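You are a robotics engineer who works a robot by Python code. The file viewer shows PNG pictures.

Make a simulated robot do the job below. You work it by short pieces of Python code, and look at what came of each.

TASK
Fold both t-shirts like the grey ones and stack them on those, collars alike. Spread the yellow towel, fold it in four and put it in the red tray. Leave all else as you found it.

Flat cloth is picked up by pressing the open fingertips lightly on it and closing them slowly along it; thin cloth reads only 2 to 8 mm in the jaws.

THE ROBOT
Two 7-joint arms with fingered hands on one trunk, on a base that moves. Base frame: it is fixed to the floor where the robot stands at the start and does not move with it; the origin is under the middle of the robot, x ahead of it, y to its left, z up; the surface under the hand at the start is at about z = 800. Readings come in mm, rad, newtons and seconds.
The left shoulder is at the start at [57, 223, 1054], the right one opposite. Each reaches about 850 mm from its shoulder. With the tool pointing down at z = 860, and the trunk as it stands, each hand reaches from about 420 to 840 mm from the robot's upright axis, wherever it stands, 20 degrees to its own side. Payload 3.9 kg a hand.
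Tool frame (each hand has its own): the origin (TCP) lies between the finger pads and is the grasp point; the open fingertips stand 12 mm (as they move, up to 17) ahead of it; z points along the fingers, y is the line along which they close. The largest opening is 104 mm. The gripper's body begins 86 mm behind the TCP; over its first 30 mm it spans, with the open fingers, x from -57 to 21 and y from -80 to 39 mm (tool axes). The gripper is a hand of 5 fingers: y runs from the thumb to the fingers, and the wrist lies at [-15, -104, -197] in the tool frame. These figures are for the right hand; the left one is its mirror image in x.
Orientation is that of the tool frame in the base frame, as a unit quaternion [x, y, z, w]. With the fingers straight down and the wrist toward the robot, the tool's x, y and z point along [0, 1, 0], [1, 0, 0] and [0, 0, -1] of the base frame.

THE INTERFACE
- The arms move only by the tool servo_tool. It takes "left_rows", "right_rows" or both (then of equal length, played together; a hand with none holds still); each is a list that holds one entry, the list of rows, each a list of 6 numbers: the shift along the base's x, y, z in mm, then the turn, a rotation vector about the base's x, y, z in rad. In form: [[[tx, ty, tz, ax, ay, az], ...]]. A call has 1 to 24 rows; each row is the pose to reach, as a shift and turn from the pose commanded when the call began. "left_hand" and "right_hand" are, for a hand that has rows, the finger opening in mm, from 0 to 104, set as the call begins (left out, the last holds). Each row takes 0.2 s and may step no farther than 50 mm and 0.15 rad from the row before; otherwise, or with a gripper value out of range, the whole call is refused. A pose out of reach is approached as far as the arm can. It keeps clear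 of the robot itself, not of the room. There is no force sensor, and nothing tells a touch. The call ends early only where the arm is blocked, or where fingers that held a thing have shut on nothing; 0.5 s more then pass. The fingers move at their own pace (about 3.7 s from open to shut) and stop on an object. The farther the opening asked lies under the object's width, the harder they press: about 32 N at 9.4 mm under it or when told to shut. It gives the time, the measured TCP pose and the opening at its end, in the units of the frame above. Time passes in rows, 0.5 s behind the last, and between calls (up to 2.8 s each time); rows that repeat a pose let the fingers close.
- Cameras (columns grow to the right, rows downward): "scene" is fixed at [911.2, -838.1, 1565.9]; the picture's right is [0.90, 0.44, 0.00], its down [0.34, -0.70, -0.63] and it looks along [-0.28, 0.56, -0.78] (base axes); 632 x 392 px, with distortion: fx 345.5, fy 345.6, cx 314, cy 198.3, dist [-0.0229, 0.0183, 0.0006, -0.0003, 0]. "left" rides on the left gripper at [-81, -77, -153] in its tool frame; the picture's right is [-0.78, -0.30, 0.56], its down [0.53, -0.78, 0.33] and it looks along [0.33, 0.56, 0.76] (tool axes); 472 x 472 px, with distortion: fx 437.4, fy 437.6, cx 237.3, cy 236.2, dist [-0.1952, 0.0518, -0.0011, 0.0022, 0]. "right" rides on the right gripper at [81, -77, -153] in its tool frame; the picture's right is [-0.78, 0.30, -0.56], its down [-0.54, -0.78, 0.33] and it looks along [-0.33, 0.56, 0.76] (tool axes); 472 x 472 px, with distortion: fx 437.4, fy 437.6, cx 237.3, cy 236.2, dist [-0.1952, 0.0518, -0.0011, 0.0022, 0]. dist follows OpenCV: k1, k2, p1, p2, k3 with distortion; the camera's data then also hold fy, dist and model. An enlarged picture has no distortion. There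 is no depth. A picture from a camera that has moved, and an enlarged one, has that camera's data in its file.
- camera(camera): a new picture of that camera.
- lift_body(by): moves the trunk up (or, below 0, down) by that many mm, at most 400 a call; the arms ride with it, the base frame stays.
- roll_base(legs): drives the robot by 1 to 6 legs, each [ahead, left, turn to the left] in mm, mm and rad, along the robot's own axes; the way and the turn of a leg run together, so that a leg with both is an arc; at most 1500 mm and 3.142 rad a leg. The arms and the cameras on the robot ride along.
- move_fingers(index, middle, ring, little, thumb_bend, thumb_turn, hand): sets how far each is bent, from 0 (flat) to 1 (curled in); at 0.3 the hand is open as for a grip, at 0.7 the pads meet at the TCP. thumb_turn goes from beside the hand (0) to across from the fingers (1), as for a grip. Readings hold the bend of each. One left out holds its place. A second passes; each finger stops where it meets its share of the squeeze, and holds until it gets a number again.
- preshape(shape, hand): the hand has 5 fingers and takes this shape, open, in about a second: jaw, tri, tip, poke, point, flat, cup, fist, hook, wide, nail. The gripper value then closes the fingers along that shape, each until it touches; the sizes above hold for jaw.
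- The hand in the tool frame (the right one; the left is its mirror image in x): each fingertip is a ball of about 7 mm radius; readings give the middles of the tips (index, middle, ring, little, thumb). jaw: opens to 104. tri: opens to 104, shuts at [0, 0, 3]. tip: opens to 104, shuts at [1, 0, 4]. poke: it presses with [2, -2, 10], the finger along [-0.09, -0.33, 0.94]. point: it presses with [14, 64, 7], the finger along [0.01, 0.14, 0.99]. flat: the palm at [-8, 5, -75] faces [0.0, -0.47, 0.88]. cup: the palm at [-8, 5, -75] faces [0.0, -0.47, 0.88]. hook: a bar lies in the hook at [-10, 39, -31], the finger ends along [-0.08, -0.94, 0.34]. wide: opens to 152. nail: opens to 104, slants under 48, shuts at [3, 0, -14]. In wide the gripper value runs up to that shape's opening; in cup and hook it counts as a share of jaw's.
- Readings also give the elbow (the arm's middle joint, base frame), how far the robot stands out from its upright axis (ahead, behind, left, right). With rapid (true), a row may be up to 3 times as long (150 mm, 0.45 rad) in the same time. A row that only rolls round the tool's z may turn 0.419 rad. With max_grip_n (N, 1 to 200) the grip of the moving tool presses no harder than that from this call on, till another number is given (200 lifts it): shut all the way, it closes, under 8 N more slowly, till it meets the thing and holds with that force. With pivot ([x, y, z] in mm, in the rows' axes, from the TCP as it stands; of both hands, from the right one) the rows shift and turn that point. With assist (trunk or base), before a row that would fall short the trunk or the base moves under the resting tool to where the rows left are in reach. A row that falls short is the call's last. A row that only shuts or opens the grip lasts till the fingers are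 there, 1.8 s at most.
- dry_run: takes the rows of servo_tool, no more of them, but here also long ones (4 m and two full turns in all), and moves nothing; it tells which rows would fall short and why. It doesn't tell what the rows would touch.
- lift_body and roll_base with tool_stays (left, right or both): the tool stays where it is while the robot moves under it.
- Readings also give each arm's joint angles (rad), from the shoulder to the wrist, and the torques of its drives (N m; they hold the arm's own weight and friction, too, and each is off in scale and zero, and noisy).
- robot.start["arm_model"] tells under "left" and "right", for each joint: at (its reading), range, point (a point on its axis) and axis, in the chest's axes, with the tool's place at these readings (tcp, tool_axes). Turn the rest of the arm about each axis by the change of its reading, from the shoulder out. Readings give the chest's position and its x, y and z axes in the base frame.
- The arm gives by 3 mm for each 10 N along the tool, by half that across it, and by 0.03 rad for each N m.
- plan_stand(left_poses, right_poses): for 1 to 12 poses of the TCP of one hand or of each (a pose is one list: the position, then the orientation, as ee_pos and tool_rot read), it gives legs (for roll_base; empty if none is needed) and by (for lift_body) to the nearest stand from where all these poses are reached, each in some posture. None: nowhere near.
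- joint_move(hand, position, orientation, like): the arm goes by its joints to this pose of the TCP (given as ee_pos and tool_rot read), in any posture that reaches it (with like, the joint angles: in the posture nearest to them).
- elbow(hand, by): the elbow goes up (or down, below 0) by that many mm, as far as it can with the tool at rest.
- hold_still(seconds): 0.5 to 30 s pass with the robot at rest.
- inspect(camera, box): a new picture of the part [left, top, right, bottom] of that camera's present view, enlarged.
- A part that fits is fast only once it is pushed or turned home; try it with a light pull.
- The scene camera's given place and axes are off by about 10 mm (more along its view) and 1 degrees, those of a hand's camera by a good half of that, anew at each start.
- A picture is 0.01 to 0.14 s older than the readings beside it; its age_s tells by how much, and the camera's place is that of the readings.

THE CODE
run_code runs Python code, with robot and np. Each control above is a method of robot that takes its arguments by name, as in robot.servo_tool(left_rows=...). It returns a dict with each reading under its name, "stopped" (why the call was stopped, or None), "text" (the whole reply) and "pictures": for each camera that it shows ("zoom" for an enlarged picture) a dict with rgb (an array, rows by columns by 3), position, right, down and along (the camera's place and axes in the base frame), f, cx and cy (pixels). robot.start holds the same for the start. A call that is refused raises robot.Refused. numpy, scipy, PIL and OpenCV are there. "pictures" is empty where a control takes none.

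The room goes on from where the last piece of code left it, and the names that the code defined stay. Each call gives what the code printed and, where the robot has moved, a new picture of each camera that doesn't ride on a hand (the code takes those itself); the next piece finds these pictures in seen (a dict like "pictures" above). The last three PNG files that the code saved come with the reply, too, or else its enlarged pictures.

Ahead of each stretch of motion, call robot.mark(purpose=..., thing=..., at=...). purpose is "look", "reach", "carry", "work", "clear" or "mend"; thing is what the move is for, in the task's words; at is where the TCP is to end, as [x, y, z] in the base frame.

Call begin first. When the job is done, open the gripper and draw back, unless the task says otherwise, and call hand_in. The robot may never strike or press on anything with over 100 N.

Request:
begin()

```text
The code runs in /workdir/runs/start0.
time: 0.0
left_ee_pos: [590.0, 111.8, 975.4]
left_tool_rot: [0.707, 0.707, -0.001, -0.001]
left_finger_gap: 103.7
left_shape: jaw
left_bend: [0.3, 0.3, 0.3, 0.3, 0.3, 0.97]
left_fingertips: [[-5.8, 58.1, 2.4], [10.7, 58.5, 4.0], [27.8, 60.4, -0.1], [43.6, 57.0, -19.3], [-0.5, -57.9, 2.4]]
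left_joint angles: [1.655, 0.503, -1.073, 1.663, 0.956, -1.702, 0.96]
left_joint torques: [16.74, 0.09, 6.72, 0.02, -0.66, 0.53, -0.03]
left_elbow: [352.0, 365.0, 1040.0]
right_ee_pos: [387.1, -323.2, 1001.6]
right_tool_rot: [0.707, 0.707, 0.0, -0.001]
right_finger_gap: 103.7
right_shape: jaw
right_bend: [0.3, 0.3, 0.3, 0.3, 0.3, 0.97]
right_fingertips: [[6.2, 58.1, 3.5], [-10.9, 58.6, 3.8], [-28.3, 59.3, 0.6], [-43.4, 57.0, -18.9], [-0.4, -59.3, 2.3]]
right_joint angles: [0.361, 1.868, 0.244, 2.311, 1.625, -1.229, 0.834]
right_joint torques: [5.33, 8.84, 5.05, -3.88, -0.44, 0.41, -0.03]
right_elbow: [56.0, -535.0, 1156.0]
trunk travel left (down, up): [-178.0, 214.0]
robot x, y, heading: [-1.6, 1.4, 0.002]
stands out: [670.0, 420.0, 440.0, 610.0]
chest position: [18.7, -1.2, 1059.5]
chest axes: [[0.9864, 0.0002, -0.1641], [0.0, 1.0, 0.0011], [0.1641, -0.0011, 0.9864]]
at 0 s; pictures: scene
```

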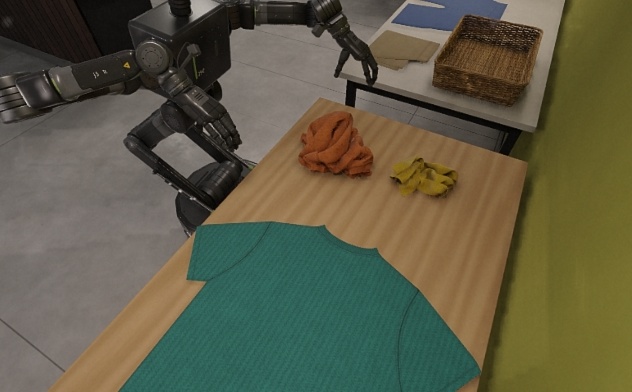

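```python
import json
print(robot.start.keys())
for k,v in robot.start.items():
    if k not in('pictures','text'): print(k, v)
from PIL import Image
def save(p,name,scale=1):
    im=Image.fromarray(np.asarray(p['rgb']).astype('uint8'))
    if scale!=1: im=im.resize((int(im.width*scale),int(im.height*scale)),Image.LANCZOS)
    im.save(name)
p=robot.start['pictures']['scene']
print({k:v for k,v in p.items() if k!='rgb'})
save(p,'scene.png',2)
for c in('left','right'):
    r=robot.camera(camera=c)
    p=r['pictures'][c]
    print({k:v for k,v in p.items() if k!='rgb'})
    save(p,c+'.png',2)
```

```text
dict_keys(['stopped', 'text', 'time', 'left_ee_pos', 'left_tool_rot', 'left_finger_gap', 'left_shape', 'left_bend', 'left_fingertips', 'left_joint angles', 'left_joint torques', 'left_elbow', 'right_ee_pos', 'right_tool_rot', 'right_finger_gap', 'right_shape', 'right_bend', 'right_fingertips', 'right_joint angles', 'right_joint torques', 'right_elbow', 'trunk travel left (down, up)', 'robot x, y, heading', 'stands out', 'chest position', 'chest axes', 'pictures', 'arm_model'])
stopped None
time 0.0
left_ee_pos [590.0, 111.8, 975.4]
left_tool_rot [0.707, 0.707, -0.001, -0.001]
left_finger_gap 103.7
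left_shape jaw
left_bend [0.3, 0.3, 0.3, 0.3, 0.3, 0.97]
left_fingertips [[-5.8, 58.1, 2.4], [10.7, 58.5, 4.0], [27.8, 60.4, -0.1], [43.6, 57.0, -19.3], [-0.5, -57.9, 2.4]]
left_joint angles [1.655, 0.503, -1.073, 1.663, 0.956, -1.702, 0.96]
left_joint torques [16.74, 0.09, 6.72, 0.02, -0.66, 0.53, -0.03]
left_elbow [352.0, 365.0, 1040.0]
right_ee_pos [387.1, -323.2, 1001.6]
right_tool_rot [0.707, 0.707, 0.0, -0.001]
right_finger_gap 103.7
right_shape jaw
right_bend [0.3, 0.3, 0.3, 0.3, 0.3, 0.97]
right_fingertips [[6.2, 58.1, 3.5], [-10.9, 58.6, 3.8], [-28.3, 59.3, 0.6], [-43.4, 57.0, -18.9], [-0.4, -59.3, 2.3]]
right_joint angles [0.361, 1.868, 0.244, 2.311, 1.625, -1.229, 0.834]
right_joint torques [5.33, 8.84, 5.05, -3.88, -0.44, 0.41, -0.03]
right_elbow [56.0, -535.0, 1156.0]
trunk travel left (down, up) [-178.0, 214.0]
robot x, y, heading [-1.6, 1.4, 0.002]
stands out [670.0, 420.0, 440.0, 610.0]
chest position [18.7, -1.2, 1059.5]
chest axes [[0.9864, 0.0002, -0.1641], [0.0, 1.0, 0.0011], [0.1641, -0.0011, 0.9864]]
arm_model {'left': {'at': [1.6544, 0.50213, -1.0732, 1.66382, 0.95627, -1.70082, 0.96011], 'range': [[-1.15192, 2.96706], [-0.40143, 2.56563], [-2.56563, 2.56563], [0.03491, 2.51327], [-2.86234, 2.86234], [-2.00713, 2.00713], [-3.00197, 3.00197]], 'point': [[38.5, 154.7, 0.3], [38.5, 224.2, 0.2], [124.3, 271.5, 7.5], [332.3, 366.5, 34.6], [379.2, 296.1, 85.8], [440.5, 129.3, 189.2], [480.4, 129.3, 151.3]], 'axis': [[-0.0002, -1.0, 0.0011], [-0.0849, 0.0011, 0.9964], [-0.8735, -0.4813, -0.0739], [0.3034, -0.4193, -0.8557], [-0.2981, 0.8111, -0.5032], [-0.5645, -0.5749, -0.5923], [-0.7245, 0.0014, 0.6892]], 'slides': [False, False, False, False, False, False, False], 'tcp': [575.9, 114.0, 11.8], 'tool_axes': [[-0.0003, 1.0, -0.0023], [0.9865, 0.0006, 0.1638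], [0.1638, -0.0022, -0.9865]]}, 'right': {'at': [0.36076, 1.8682, 0.24417, 2.31151, 1.62543, -1.22941, 0.83339], 'range': [[-1.15192, 2.96706], [-0.40143, 2.56563], [-2.56563, 2.56563], [0.03491, 2.51327], [-2.86234, 2.86234], [-2.00713, 2.00713], [-3.00197, 3.00197]], 'point': [[38.4, -152.4, 0.6], [38.4, -221.9, 0.7], [28.2, -315.8, 27.7], [20.9, -533.6, 102.0], [96.2, -479.2, 135.6], [235.9, -335.8, 182.4], [275.8, -335.8, 144.5]], 'axis': [[-0.0002, -1.0, 0.0011], [-0.9351, -0.0002, -0.3543], [-0.104, -0.9558, 0.275], [-0.5547, 0.2852, 0.7817], [0.6794, 0.6976, 0.2275], [0.5099, -0.6719, 0.5372], [0.7247, -0.001, -0.6891]], 'slides': [False, False, False, False, False, False, False], 'tcp': [371.3, -321.0, 4.9], 'tool_axes': [[0.0002, 1.0, -0.0011], [0.9865, 0.0, 0.164], [0.164, -0.0012, -0.9865]]}}
{'position': array([ 911.2, -838.1, 1565.9]), 'right': array([0.8983, 0.4393, 0.    ]), 'down': array([ 0.3422, -0.6998, -0.6271]), 'along': array([-0.2755,  0.5633, -0.779 ]), 'f': 345.5, 'cx': 314.0, 'cy': 198.3, 'fy': 345.6, 'dist': array([-0.0229,  0.0183,  0.0006, -0.0003,  0.    ]), 'model': 'radial', 'age_s': 0.07}
{'position': array([ 513.8,   30.8, 1128.2]), 'right': array([-0.2979, -0.7758, -0.5563]), 'down': array([-0.7778,  0.535 , -0.3297]), 'along': array([ 0.5533,  0.3345, -0.7629]), 'f': 437.4, 'cx': 237.3, 'cy': 236.2, 'fy': 437.6, 'dist': array([-0.1952,  0.0518, -0.0011,  0.0022,  0.    ]), 'model': 'radial', 'age_s': 0.038}
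{'position': array([ 310.7, -242.5, 1154.6]), 'right': array([ 0.2971, -0.7772,  0.5548]), 'down': array([-0.7782, -0.5338, -0.3311]), 'along': array([ 0.5534, -0.3333, -0.7633]), 'f': 437.4, 'cx': 237.3, 'cy': 236.2, 'fy': 437.6, 'dist': array([-0.1952,  0.0518, -0.0011,  0.0022,  0.    ]), 'model': 'radial', 'age_s': 0.043}
at 0 s; pictures: scene.png, left.png, right.png
```

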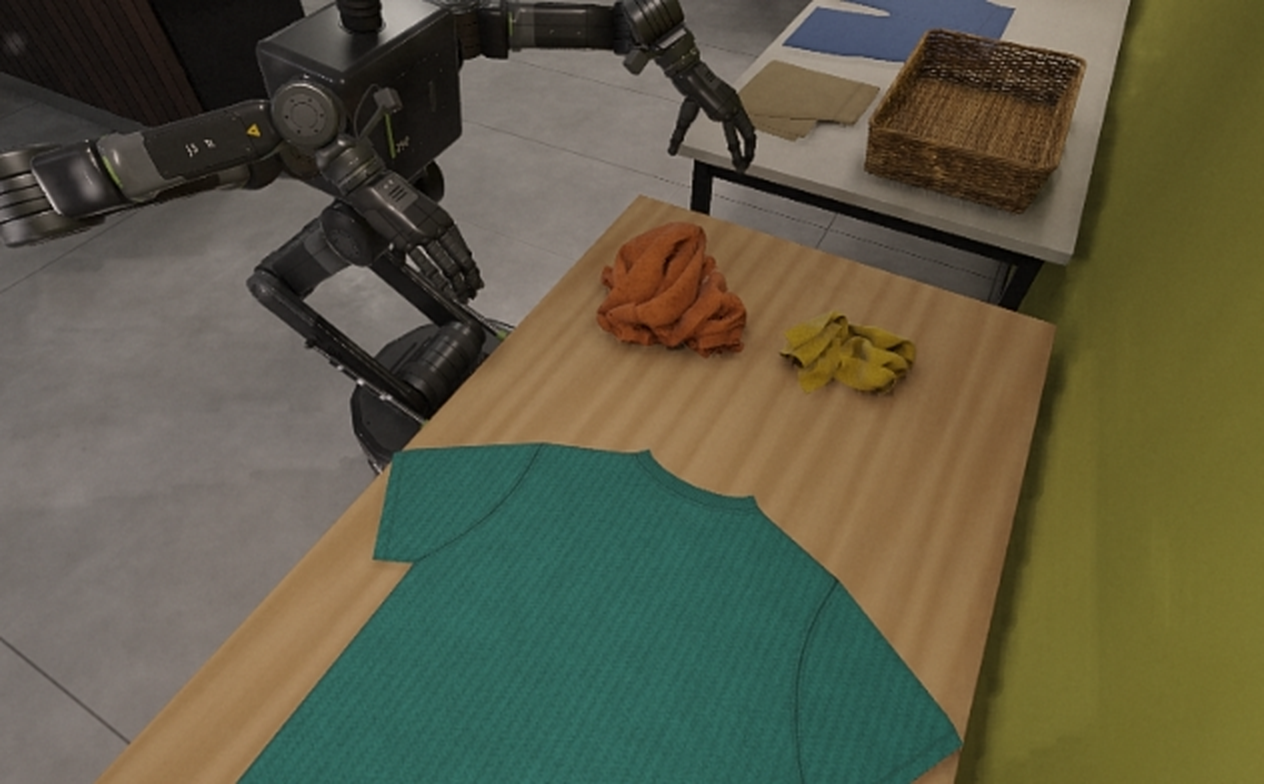

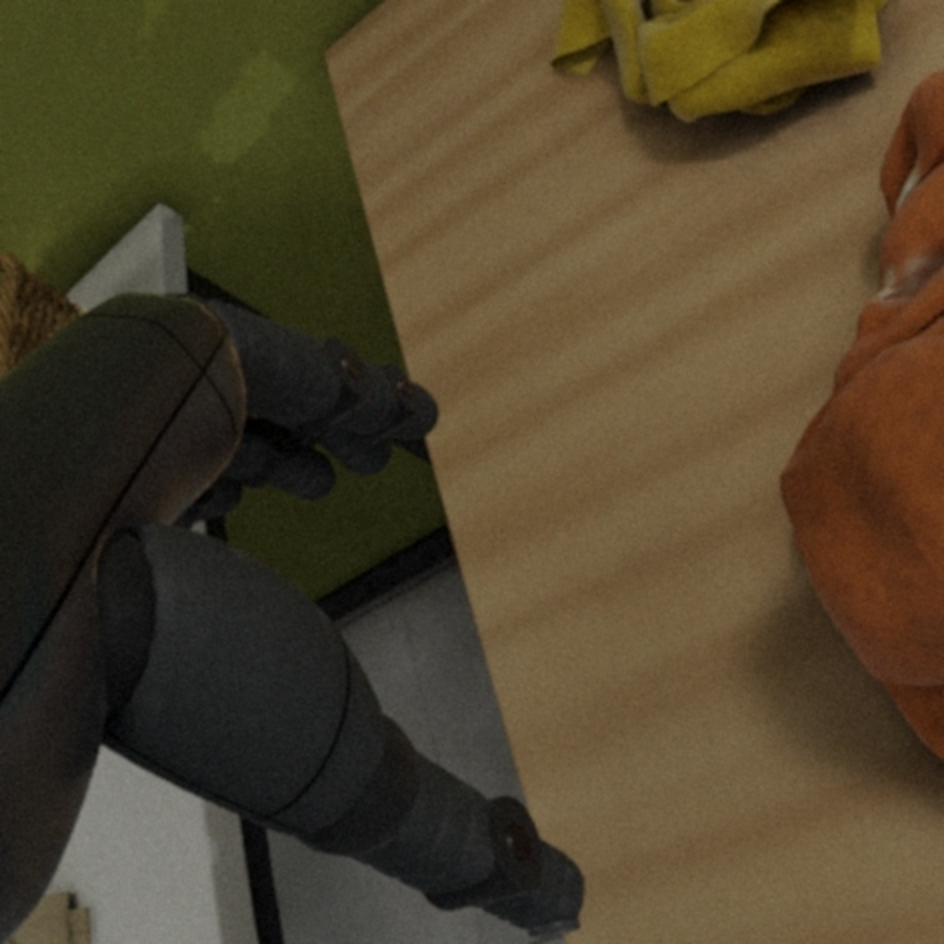

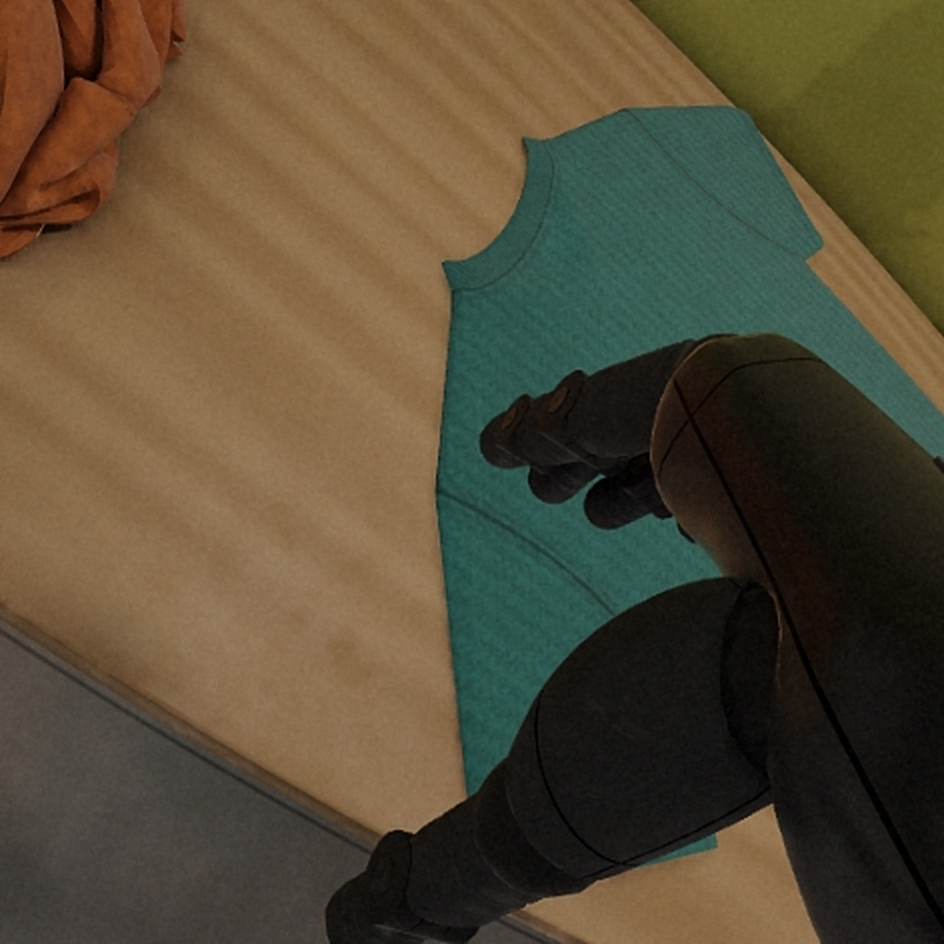

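```python
import cv2
from scipy.spatial.transform import Rotation as Rot
def KD(p):
    K=np.array([[p['f'],0,p['cx']],[0,p.get('fy',p['f']),p['cy']],[0,0,1.]])
    D=np.array(p.get('dist',np.zeros(5)) if p.get('dist',None) is not None else np.zeros(5),float)
    return K,D
def camR(p): return np.array([p['right'],p['down'],p['along']],float)
def ray(p,uv):
    K,D=KD(p)
    uv=np.array(uv,float).reshape(-1,1,2)
    n=cv2.undistortPointsIter(uv,K,D,None,None,(cv2.TERM_CRITERIA_COUNT|cv2.TERM_CRITERIA_EPS,50,1e-9)).reshape(-1,2)
    d=np.c_[n,np.ones(len(n))]@camR(p)
    return d/np.linalg.norm(d,axis=1,keepdims=True)
def unp(p,uv,z=800):
    d=ray(p,uv); o=np.array(p['position'],float)
    t=(z-o[2])/d[:,2]
    return o+d*t[:,None]
def proj(p,P):
    K,D=KD(p)
    P=np.array(P,float).reshape(-1,3)
    c=(P-np.array(p['position']))@camR(p).T
    z=c[:,2]; x=c[:,0]/np.where(z>1e-6,z,1e-6); y=c[:,1]/np.where(z>1e-6,z,1e-6)
    r2=x*x+y*y
    k=1+D[0]*r2+D[1]*r2*r2+D[4]*r2**3
    xd=x*k+2*D[2]*x*y+D[3]*(r2+2*x*x); yd=y*k+D[2]*(r2+2*y*y)+2*D[3]*x*y
    uv=np.c_[K[0,0]*xd+K[0,2],K[1,1]*yd+K[1,2]]
    uv[(z<=1)|(r2>2.0)]=-1e4
    return uv
def ortho(ps,xr,yr,z=800,s=1.0,grid=100,name=None,gain=1.0):
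    # top view: up = +x, left = +y
    if isinstance(ps,dict): ps=[ps]
    H=int((xr[1]-xr[0])*s);W=int((yr[1]-yr[0])*s)
    X=xr[1]-(np.arange(H)+.5)/s;Y=yr[1]-(np.arange(W)+.5)/s
    XX,YY=np.meshgrid(X,Y,indexing='ij')
    P=np.c_[XX.ravel(),YY.ravel(),np.full(XX.size,z)]
    out=np.zeros((H,W,3),np.uint8)
    for p in ps:
        uv=proj(p,P).reshape(H,W,2).astype(np.float32)
        rgb=np.asarray(p['rgb']).astype(np.uint8)
        im=cv2.remap(rgb,uv[...,0],uv[...,1],cv2.INTER_CUBIC)
        m=(uv[...,0]>=0)&(uv[...,0]<=rgb.shape[1]-1)&(uv[...,1]>=0)&(uv[...,1]<=rgb.shape[0]-1)
        out[m]=im[m]
    out=np.clip(out.astype(float)*gain,0,255).astype(np.uint8)
    if grid:
        ov=out.copy()
        for x in range(int(np.ceil(xr[0]/grid))*grid,int(xr[1])+1,grid):
            r=int((xr[1]-x)*s); cv2.line(ov,(0,r),(W,r),(255,255,255),1)
        for y in range(int(np.ceil(yr[0]/grid))*grid,int(yr[1])+1,grid):
            c=int((yr[1]-y)*s); cv2.line(ov,(c,0),(c,H),(255,255,255),1)
        out=cv2.addWeighted(ov,0.3,out,0.7,0)
        for x in range(int(np.ceil(xr[0]/grid))*grid,int(xr[1])+1,grid):
            r=int((xr[1]-x)*s); cv2.putText(out,str(x),(2,r-2),cv2.FONT_HERSHEY_SIMPLEX,0.4,(255,255,0),1)
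        for y in range(int(np.ceil(yr[0]/grid))*grid,int(yr[1])+1,grid):
            c=int((yr[1]-y)*s); cv2.putText(out,str(y),(c+2,12),cv2.FONT_HERSHEY_SIMPLEX,0.4,(255,255,0),1)
    if name: Image.fromarray(out).save(name)
    return out
S0=robot.start['pictures']['scene']
ortho(S0,(100,1300),(-1100,1300),s=0.6,name='top.png')
r=robot.inspect(camera='scene',box=[330,0,570,130]); z=r['pictures']['zoom']; print(z['rgb'].shape,{k:v for k,v in z.items() if k!='rgb'}); save(z,'z1.png')
r=robot.inspect(camera='scene',box=[285,95,475,215]); z=r['pictures']['zoom']; save(z,'z2.png')
```

```text
(389, 632, 3) {'position': array([ 911.2, -838.1, 1565.9]), 'right': array([0.8983, 0.4393, 0.    ]), 'down': array([ 0.3422, -0.6998, -0.6271]), 'along': array([-0.2755,  0.5633, -0.779 ]), 'f': 902.0, 'cx': -42.0, 'cy': 524.4, 'age_s': 0.07}
at 0 s; pictures: top.png, z1.png, z2.png
```

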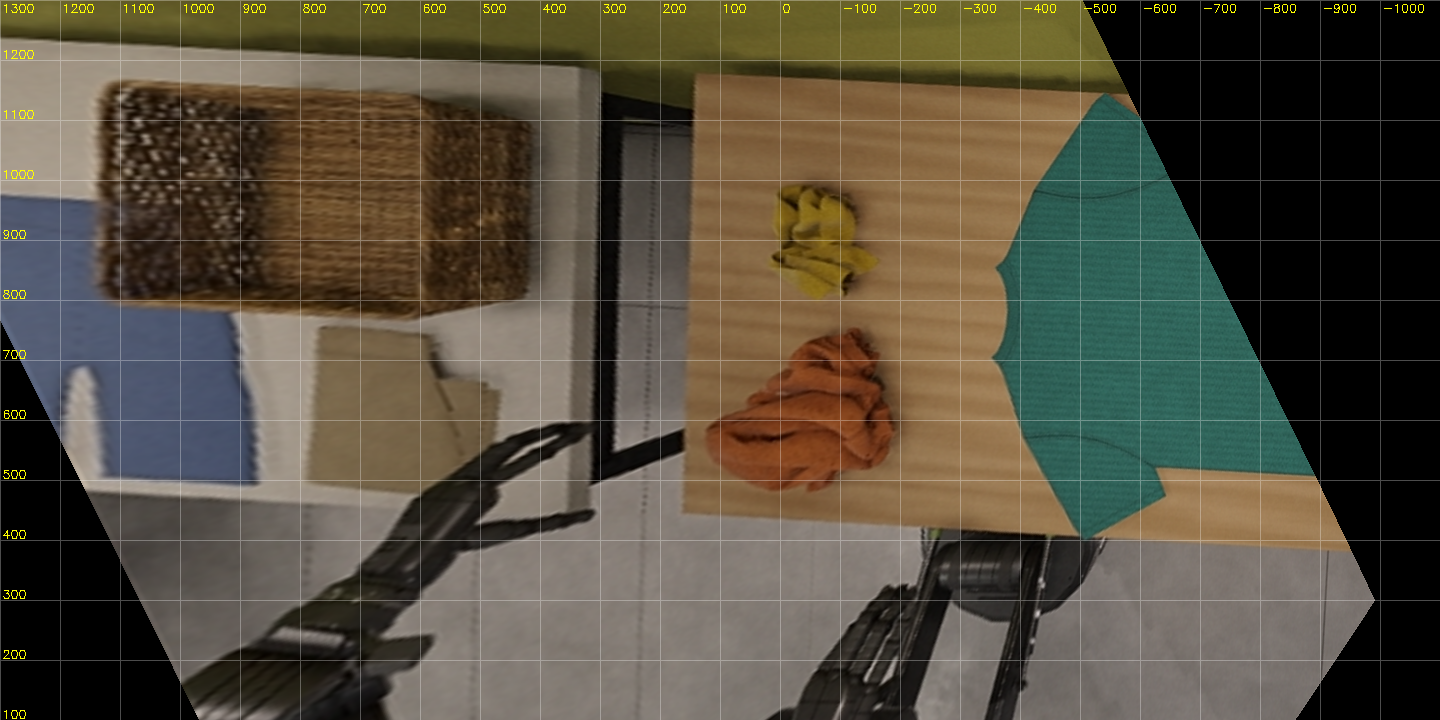

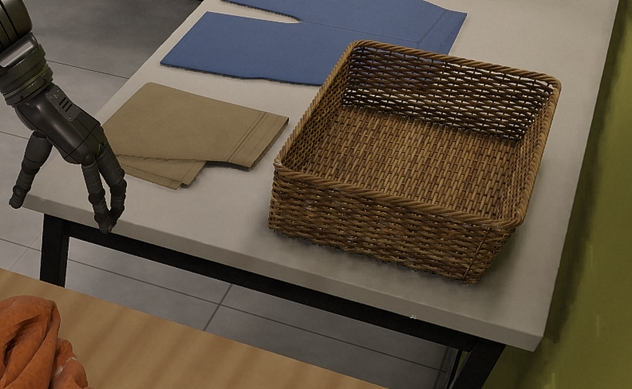

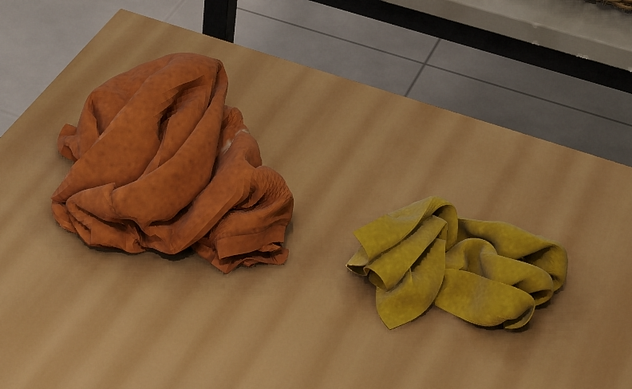

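```python
from scipy.spatial.transform import Slerp
RD=Rot.from_matrix(np.array([[0,1,0],[1,0,0],[0,0,-1]]).T)
CMD={'left':[np.array([590.0,111.8,975.4]),RD],'right':[np.array([387.1,-323.2,1001.6]),RD]}
LAST=dict(robot.start)
def ori(yaw=0,pitch=0,roll=0):
    # yaw about base z (deg); pitch>0 tips fingers forward (away from wrist); roll about the hand's heading
    return Rot.from_euler('z',yaw,degrees=True)*Rot.from_euler('x',roll,degrees=True)*Rot.from_euler('y',-pitch,degrees=True)*RD
def meas(h,r=None):
    r=r or LAST
    return np.array(r[h+'_ee_pos'],float),Rot.from_quat(r[h+'_tool_rot'])
def sync(h=None):
    for k in ([h] if h else ['left','right']): CMD[k]=list(meas(k))
def show(r,extra=()):
    s='t=%.1f stopped=%s'%(r['time'],r['stopped'])
    for h in('left','right'):
        s+='\n %s pos %s gap %s  elbow %s err %s'%(h,r[h+'_ee_pos'],r[h+'_finger_gap'],r[h+'_elbow'],np.round(np.array(r[h+'_ee_pos'])-CMD[h][0],1))
    s+='\n base %s chest %s trunk %s'%(r['robot x, y, heading'],r['chest position'],r['trunk travel left (down, up)'])
    for k in extra: s+='\n %s %s'%(k,r[k])
    print(s)
def seg(a,b,step=45,astep=0.13,n=None):
    d=np.linalg.norm(b[0]-a[0]); rv=(b[1]*a[1].inv()).as_rotvec()
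    if n is None: n=max(1,int(np.ceil(d/step-1e-6)),int(np.ceil(np.linalg.norm(rv)/astep-1e-6)))
    return [(a[0]+(b[0]-a[0])*t,Rot.from_rotvec(rv*t)*a[1]) for t in np.arange(1,n+1)/n]
def nseg(a,b,step,astep): return len(seg(a,b,step,astep))
def plan(L=None,R=None,step=45,astep=0.13):
    # L,R: lists of waypoints (pos,rot or None[,step]); equal length if both
    W={'left':L,'right':R}; hs=[h for h in W if W[h] is not None]
    cur={h:tuple(CMD[h]) for h in hs}; out={h:[] for h in hs}
    for i in range(len(W[hs[0]])):
        tg={};st=step
        for h in hs:
            w=W[h][i]
            if w is None: tg[h]=cur[h]; continue
            tg[h]=(np.array(w[0],float) if w[0] is not None else cur[h][0],w[1] if len(w)>1 and w[1] is not None else cur[h][1])
            if len(w)>2: st=w[2]
        n=max(nseg(cur[h],tg[h],st,astep) for h in hs)
        for h in hs: out[h]+=seg(cur[h],tg[h],n=n); cur[h]=tg[h]
    return out
def rows_of(h,ps,base=None):
    b=base or CMD[h]
    return [[float(v) for v in np.r_[p-b[0],(q*b[1].inv()).as_rotvec()]] for p,q in ps]
def play(P,lg=None,rg=None,quiet=False,**kw):
    global LAST
    n=len(next(iter(P.values()))); i=0
    nch=int(np.ceil(n/24)); sz=int(np.ceil(n/nch))
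    while i<n:
        a={}
        for h in P: a[h+'_rows']=[rows_of(h,P[h][i:i+sz])]
        if i==0:
            if lg is not None: a['left_hand']=lg
            if rg is not None: a['right_hand']=rg
        r=robot.servo_tool(**a,**kw); LAST=r
        for h in P: CMD[h]=list(P[h][min(n,i+sz)-1])
        bad=r['stopped'] or any(np.linalg.norm(meas(h)[0]-CMD[h][0])>15 for h in P)
        if bad:
            print('!!',r['text'][:700]); show(r); sync(); return r
        i+=sz
    if not quiet: show(r)
    return r
def go(L=None,R=None,lg=None,rg=None,step=45,astep=0.13,quiet=False,**kw):
    return play(plan(L,R,step,astep),lg,rg,quiet,**kw)
def dry(L=None,R=None):
    P=plan(L,R,step=4000,astep=3)
    r=robot.dry_run(**{h+'_rows':[rows_of(h,P[h])] for h in P})
    print(r['text'][:900]); return r
def cam(c,name=None,scale=2):
    p=robot.camera(camera=c)['pictures'][c]
    if name: save(p,name,scale)
    return p
CAMT={'right':(np.array([81,-77,-153.]),np.array([[-0.78,0.30,-0.56],[-0.54,-0.78,0.33],[-0.33,0.56,0.76]])),
      'left':(np.array([-81,-77,-153.]),np.array([[-0.78,-0.30,0.56],[0.53,-0.78,0.33],[0.33,0.56,0.76]]))}
def vcam(h,pos,rot):
    t,A=CAMT[h]; B=rot.apply(A)
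    return dict(position=np.array(pos)+rot.apply(t),right=B[0],down=B[1],along=B[2],f=437.4,fy=437.6,cx=237.3,cy=236.2,dist=np.array([-0.1952,0.0518,-0.0011,0.0022,0]))
def foot(h,pos,rot):
    v=vcam(h,pos,rot); print('cam',v['position'].round(),'along',v['along'].round(2)); print(unp(v,[[236,236],[0,0],[236,0],[471,0],[471,471],[0,471],[0,236]])[:,:2].round().tolist())
for pos,o in [((430,-560,1250),ori(-30,15)),((430,-560,1250),ori(-40,15)),((430,-560,1250),ori(-35,20,-10))]:
    foot('right',pos,o); dry(R=[(pos,o)])
```

```text
cam [ 372. -433. 1378.] along [ 0.47 -0.65 -0.59]
[[836.0, -1071.0], [1396.0, -531.0], [2261.0, -1564.0], [-4587.0, 5674.0], [156.0, -1717.0], [425.0, -555.0], [754.0, -568.0]]
every row is in reach
right fingertips at the last pose, as now bent (base frame): [[481.0, -582.0, 1263.0], [474.0, -598.0, 1263.0], [464.0, -612.0, 1267.0], [451.0, -621.0, 1284.0], [380.0, -531.0, 1234.0]]
cam [ 395. -425. 1378.] along [ 0.35 -0.73 -0.59]
[[741.0, -1134.0], [1386.0, -699.0], [2059.0, -1867.0], [-3428.0, 6450.0], [-41.0, -1652.0], [426.0, -554.0], [748.0, -624.0]]
every row is in reach
right fingertips at the last pose, as now bent (base frame): [[476.0, -591.0, 1263.0], [466.0, -605.0, 1263.0], [455.0, -617.0, 1267.0], [440.0, -624.0, 1284.0], [386.0, -523.0, 1234.0]]
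cam [ 385. -406. 1352.] along [ 0.41 -0.79 -0.46]
[[874.0, -1355.0], [1366.0, -691.0], [3026.0, -2439.0], [-1084.0, 1643.0], [-191.0, -2763.0], [413.0, -644.0], [744.0, -683.0]]
every row is in reach
right fingertips at the last pose, as now bent (base frame): [[480.0, -584.0, 1267.0], [471.0, -598.0, 1269.0], [461.0, -611.0, 1276.0], [447.0, -615.0, 1295.0], [382.0, -531.0, 1230.0]]
at 0 s; pictures: scene
```

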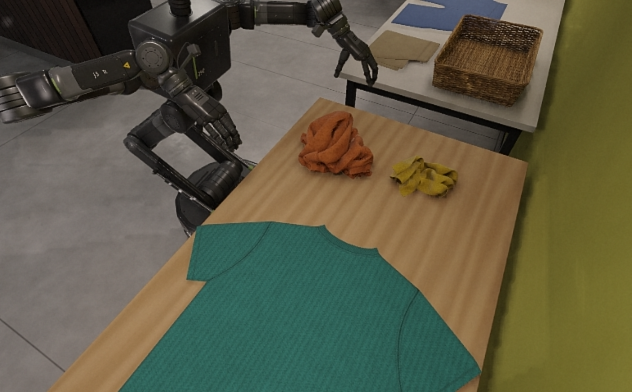

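```python
pos,o=(450,-560,1250),ori(-60,12)
foot('right',pos,o); dry(R=[(pos,o)])
robot.mark(purpose='look',thing='grey t-shirts and red tray',at=list(pos))
r=go(R=[(pos,o)])
pR=cam('right','right.png')
ortho([S0,pR],(0,1400),(-2300,300),s=0.55,name='top.png',gain=1.3)
```

```text
cam [ 467. -427. 1384.] along [ 0.07 -0.78 -0.63]
[[531.0, -1146.0], [1233.0, -958.0], [1355.0, -2025.0], [-3326.0, 23175.0], [-354.0, -1376.0], [436.0, -533.0], [709.0, -701.0]]
every row is in reach
right fingertips at the last pose, as now bent (base frame): [[483.0, -606.0, 1260.0], [469.0, -615.0, 1260.0], [454.0, -623.0, 1264.0], [438.0, -625.0, 1282.0], [420.0, -509.0, 1237.0]]
t=3.0 stopped=None
 left pos [589.7, 112.1, 975.3] gap 103.7  elbow [351.9, 366.0, 1040.0] err [-0.3  0.3 -0.1]
 right pos [449.6, -558.8, 1250.6] gap 103.7  elbow [90.0, -448.0, 1291.0] err [-0.4  1.2  0.6]
 base [-1.6, 1.4, 0.002] chest [18.8, -1.3, 1059.5] trunk [-178.0, 214.0]
at 3 s; pictures: scene, right.png, top.png
```

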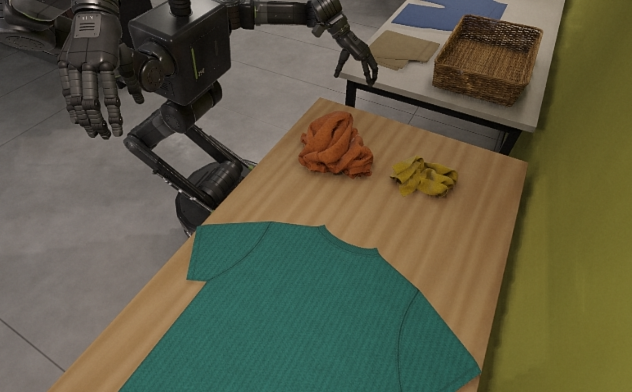

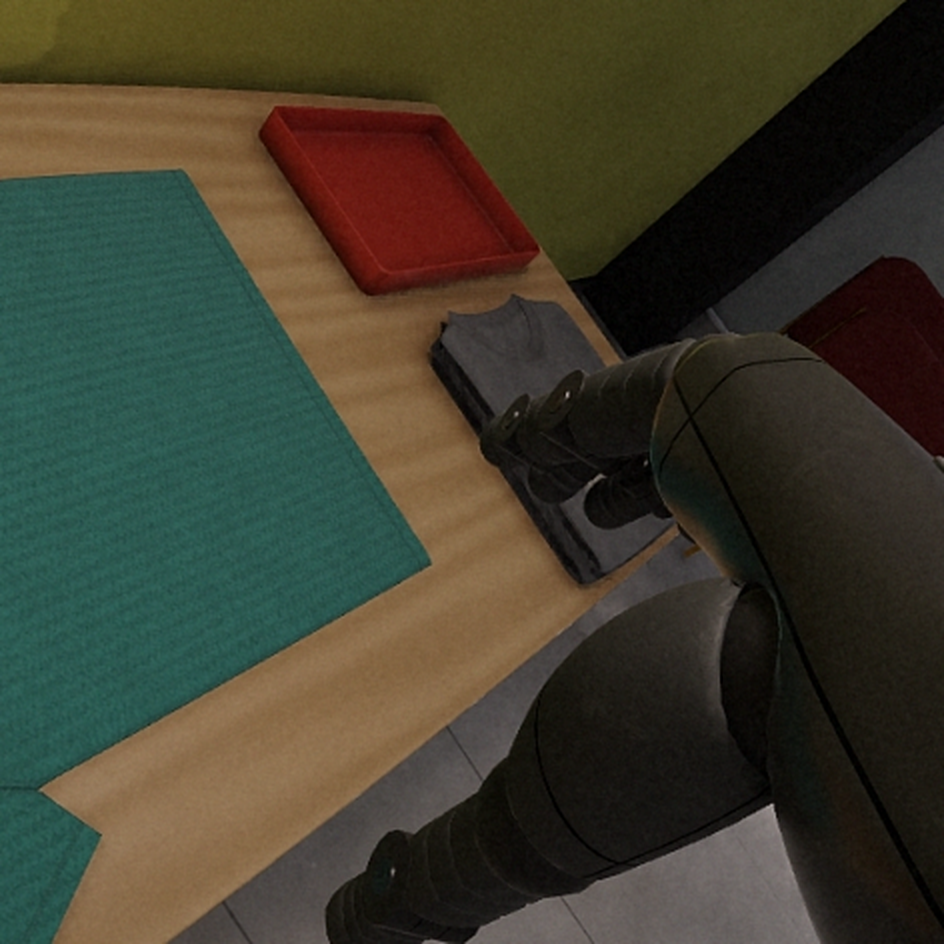

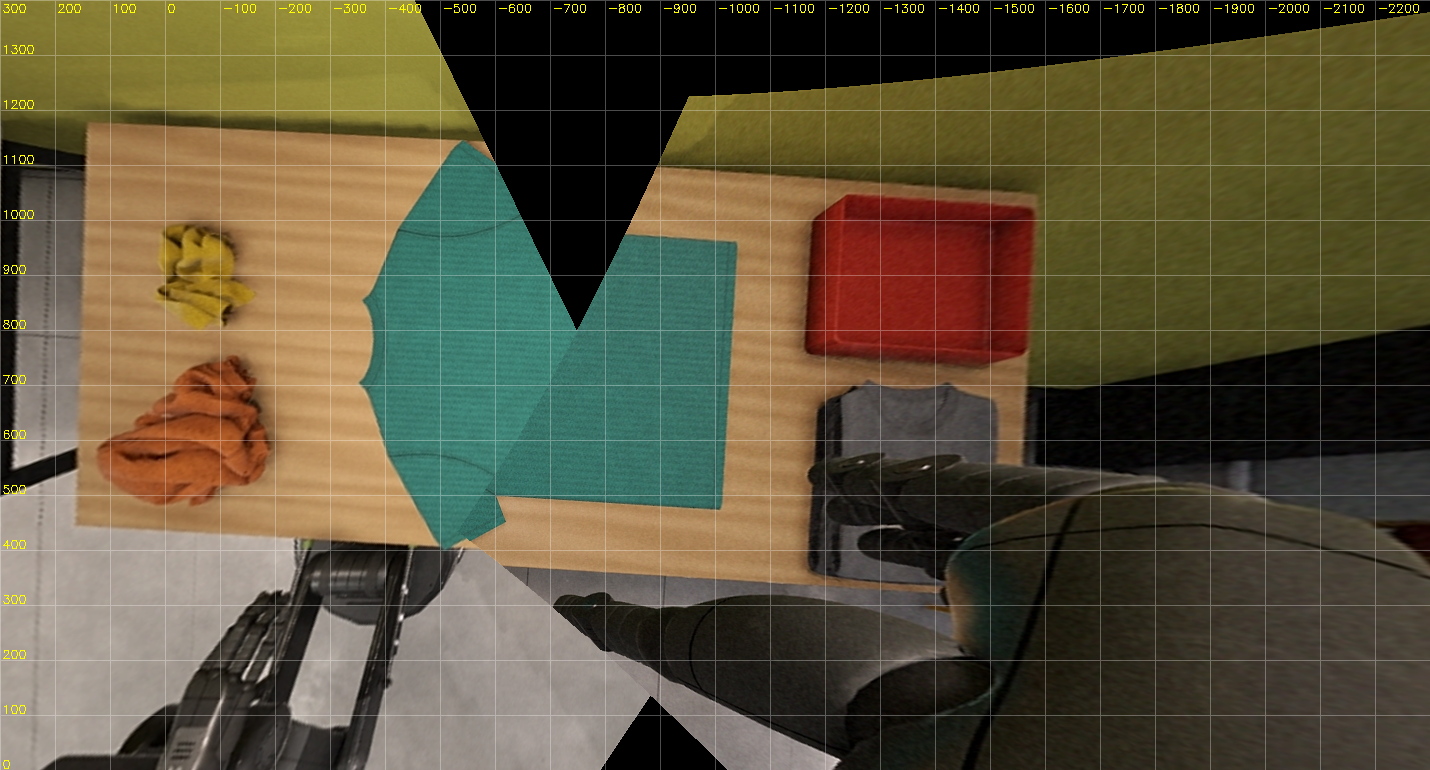

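```python
def insp(c,box,name=None,gain=1.0,scale=1):
    z=robot.inspect(camera=c,box=list(box))['pictures']['zoom']
    if name:
        im=Image.fromarray(np.clip(np.asarray(z['rgb']).astype(float)*gain,0,255).astype('uint8'))
        if scale!=1: im=im.resize((int(im.width*scale),int(im.height*scale)),Image.LANCZOS)
        im.save(name)
    return z
zg=insp('right',[195,135,355,305],'z1.png',2.2,2)
zg2=insp('right',[205,140,305,230],'z2.png',2.2,2)
zg3=insp('right',[245,225,345,305],'z3.png',2.2,2)
print(zg['rgb'].shape)
```

```text
(472, 472, 3)
at 3 s; pictures: z1.png, z2.png, z3.png
```

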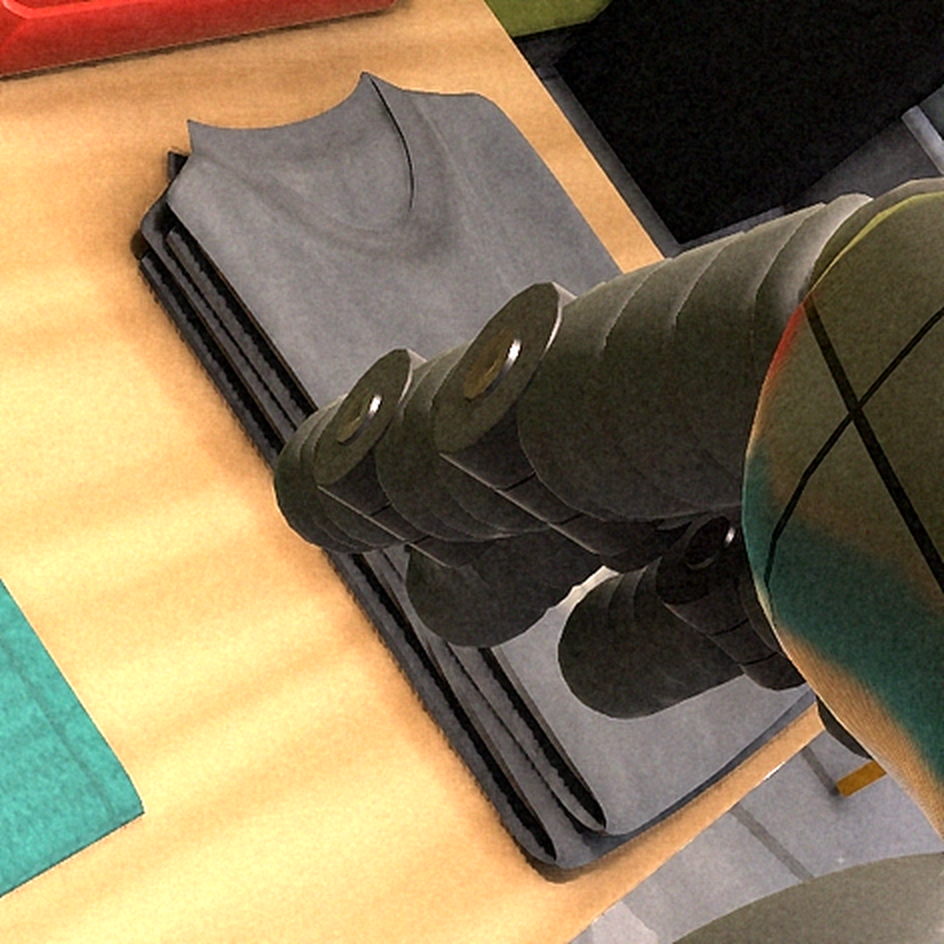

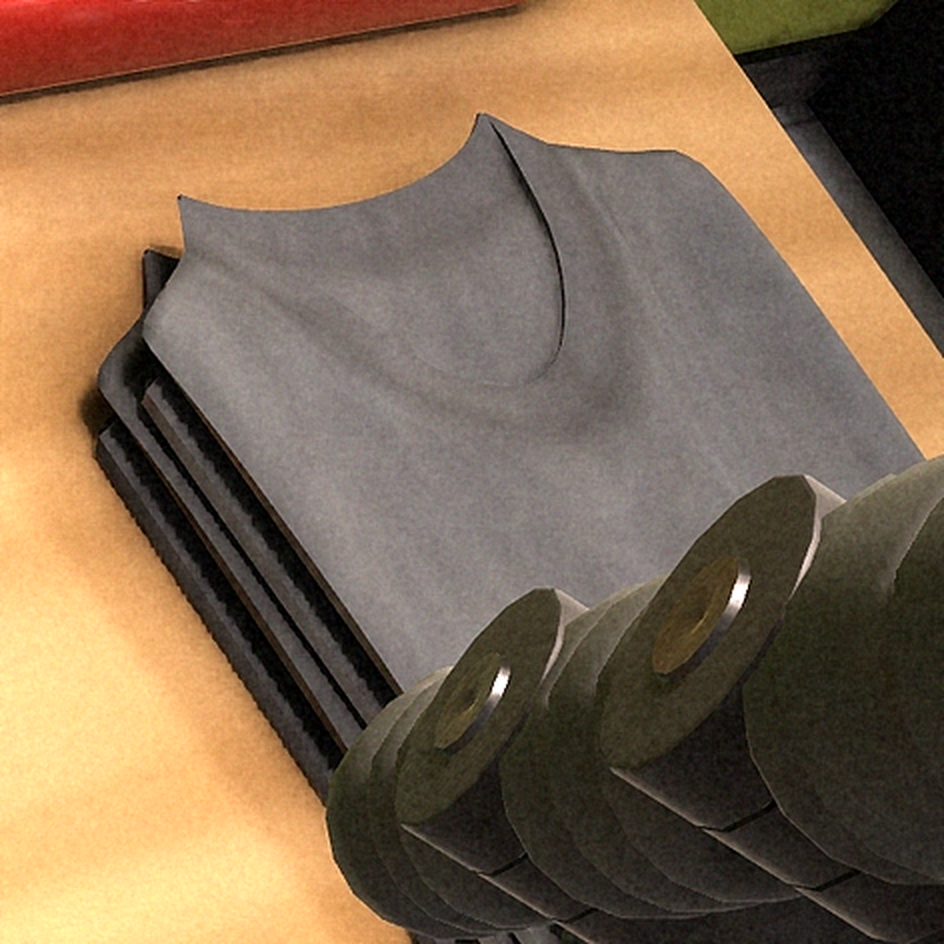

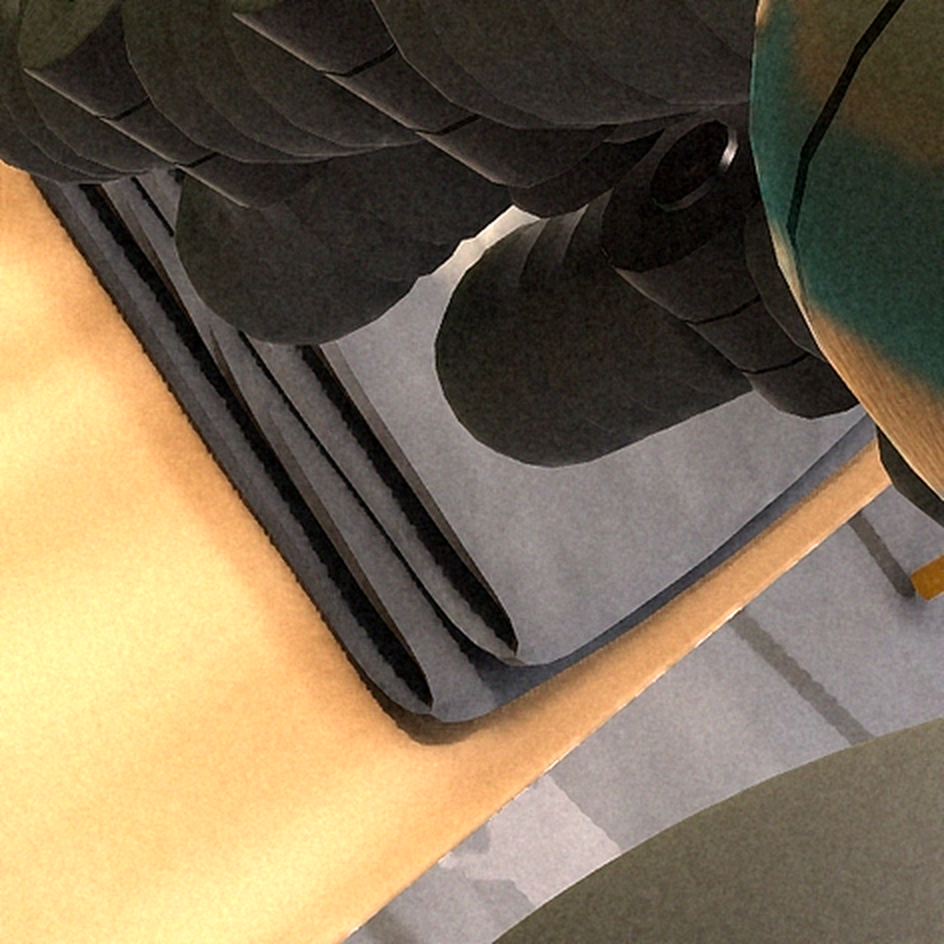

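```python
pR0=p
print(pR0['position'])
pL0=cam('left')
def tealmask(p):
    a=cv2.GaussianBlur(np.asarray(p['rgb']).astype(np.float32),(0,0),0.7)
    return ((a[...,1]>a[...,0]*1.15)&(a[...,2]>a[...,0]*0.95)&(a[...,1]>25)).astype(np.uint8)
def corners(m,eps=2.0):
    cs,_=cv2.findContours(m,cv2.RETR_EXTERNAL,cv2.CHAIN_APPROX_NONE)
    out=[]
    for c in sorted(cs,key=cv2.contourArea,reverse=True)[:3]:
        if cv2.contourArea(c)>300: out.append(cv2.approxPolyDP(c,eps,True).reshape(-1,2))
    return out
for nm,q in(('S',S0),('R0',pR0),('R1',pR)):
    for c in corners(tealmask(q)):
        print(nm,[(tuple(int(t) for t in a),tuple(int(t) for t in b[:2].round())) for a,b in zip(c,unp(q,c))])
zs=[insp('scene',b) for b in ([170,200,290,300],[300,205,400,270],[400,270,500,390],[290,80,350,120],[490,140,550,180])]
for z in zs[:3]:
    for c in corners(tealmask(z),4): print([(tuple(int(t) for t in a),tuple(int(t) for t in b[:2].round())) for a,b in zip(c,unp(z,c))])
save(zs[3],'z1.png');save(zs[4],'z2.png');save(zs[0],'z3.png')
```

```text
[ 310.7 -242.5 1154.6]
S [((119, 391), (509, -891)), ((455, 391), (1105, -600)), ((480, 371), (1143, -541)), ((472, 357), (1123, -521)), ((424, 297), (999, -436)), ((389, 265), (899, -393)), ((376, 249), (855, -364)), ((349, 245), (789, -383)), ((334, 237), (744, -378)), ((323, 226), (704, -359)), ((309, 227), (672, -378)), ((275, 222), (582, -404)), ((197, 225), (399, -505)), ((187, 278), (474, -640)), ((204, 280), (514, -626)), ((206, 283), (523, -630))]
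R0 [((370, 55), (1102, -522)), ((312, 55), (949, -406)), ((273, 71), (841, -358)), ((263, 70), (827, -344)), ((264, 88), (796, -356)), ((255, 111), (746, -358)), ((238, 128), (701, -347)), ((222, 132), (679, -332)), ((226, 144), (667, -343)), ((226, 163), (643, -352)), ((218, 249), (541, -382)), ((235, 398), (412, -454)), ((254, 378), (439, -468)), ((268, 348), (474, -473)), ((292, 320), (517, -493)), ((328, 297), (570, -535)), ((360, 288), (610, -583)), ((353, 274), (622, -567)), ((344, 269), (620, -550)), ((336, 258), (626, -534)), ((323, 256), (616, -513)), ((307, 263), (593, -493)), ((296, 261), (586, -477)), ((292, 249), (597, -468)), ((302, 238), (620, -477)), ((300, 236), (620, -473)), ((276, 251), (581, -448)), ((265, 244), (580, -432)), ((264, 232), (593, -426)), ((245, 231), (579, -404)), ((241, 226), (582, -397)), ((240, 217), (591, -392)), ((260, 198), (631, -407)), ((268, 199), (637, -417)), ((275, 196), (648, -424)), ((288, 185), (676, -437)), ((295, 188), (679, -447)), ((354, 167), (792, -533)), ((389, 166), (857, -605)), ((428, 193), (880, -710)), ((466, 228), (886, -833)), ((471, 228), (899, -851)), ((471, 208), (953, -853)), ((401, 131), (968, -625)), ((410, 120), (1024, -647))]
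R1 [((91, 86), (955, -1037)), ((0, 90), (972, -835)), ((0, 471), (434, -531)), ((25, 471), (416, -555)), ((49, 419), (450, -617)), ((19, 395), (497, -602)), ((21, 391), (500, -607)), ((214, 281), (476, -1007))]
[((631, 102), (675, -374)), ((474, 83), (570, -408)), ((232, 94), (424, -489)), ((188, 101), (401, -507)), ((146, 306), (474, -642)), ((223, 319), (522, -628)), ((170, 388), (520, -677)), ((631, 388), (766, -557))]
[((0, 116), (640, -385)), ((0, 388), (702, -504)), ((593, 388), (919, -397)), ((500, 304), (873, -377)), ((472, 255), (854, -360)), ((436, 260), (841, -369)), ((381, 254), (819, -376)), ((294, 225), (780, -379)), ((207, 174), (736, -372)), ((172, 139), (714, -362)), ((162, 118), (705, -354)), ((122, 128), (691, -366)), ((92, 128), (679, -372))]
[((0, 0), (824, -445)), ((0, 388), (922, -687)), ((340, 388), (1108, -596)), ((417, 332), (1145, -543)), ((386, 277), (1122, -518)), ((226, 78), (994, -431)), ((142, 0), (920, -398))]
at 3 s; pictures: z1.png, z2.png, z3.png
```

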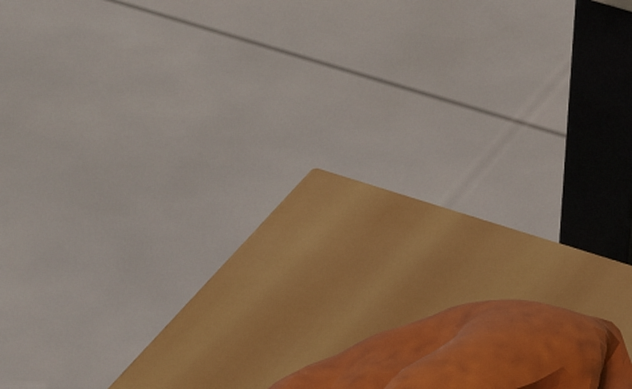

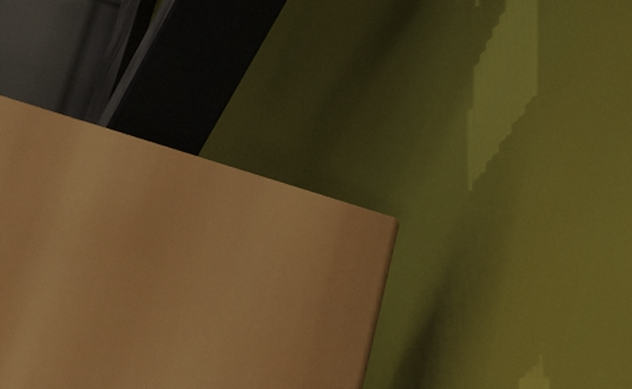

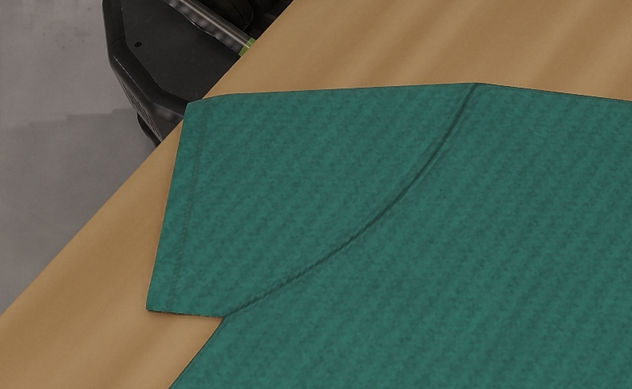

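```python
def tips(h,r=None):
    r=r or LAST
    P,R=meas(h,r); return P+R.apply(np.array(r[h+'_fingertips']))
def overlay(p,pts,name,scale=2,gain=1.0,rad=7):
    im=np.clip(np.asarray(p['rgb']).astype(float)*gain,0,255).astype(np.uint8)
    im=cv2.resize(im,None,fx=scale,fy=scale,interpolation=cv2.INTER_CUBIC)
    pts=np.array(pts,float).reshape(-1,3)
    uv=proj(p,pts)
    for P,u in zip(pts,uv):
        d=(P-p['position'])@np.array(p['along'])
        if d>0 and abs(u).max()<5000: cv2.circle(im,tuple(int(round((t+.5)*scale-.5)) for t in u),max(2,int(rad*p['f']/d*scale)),(255,0,255),1)
    Image.fromarray(im).save(name); return uv
zl=insp('scene',[320,40,400,95]); print(overlay(zl,tips('left'),'z1.png',2,2).round(1))
zr=insp('scene',[60,85,160,145]); print(overlay(zr,tips('right'),'z2.png',2,2).round(1))
a=overlay(pR,tips('right'),'a.png',2,2); b=overlay(pL0,tips('left'),'b.png',2,2); print(a.round(1),b.round(1))
Image.fromarray(np.hstack([np.array(Image.open('b.png')),np.array(Image.open('a.png'))])).save('z3.png')
```

```text
[[396.  254.8]
 [409.1 239.7]
 [427.4 213.5]
 [438.3 154.9]
 [160.  185.9]]
[[351.2 201.9]
 [273.3 207.8]
 [186.7 199.8]
 [ 81.9 115.9]
 [489.5   3.4]]
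[[259.  210.7]
 [284.  228.6]
 [312.6 243.5]
 [359.1 250.7]
 [188.4 454.1]] [[213.5 210.4]
 [190.9 228.8]
 [161.2 240.9]
 [114.7 250.4]
 [286.6 450.2]]
at 3 s; pictures: a.png, b.png, z3.png
```

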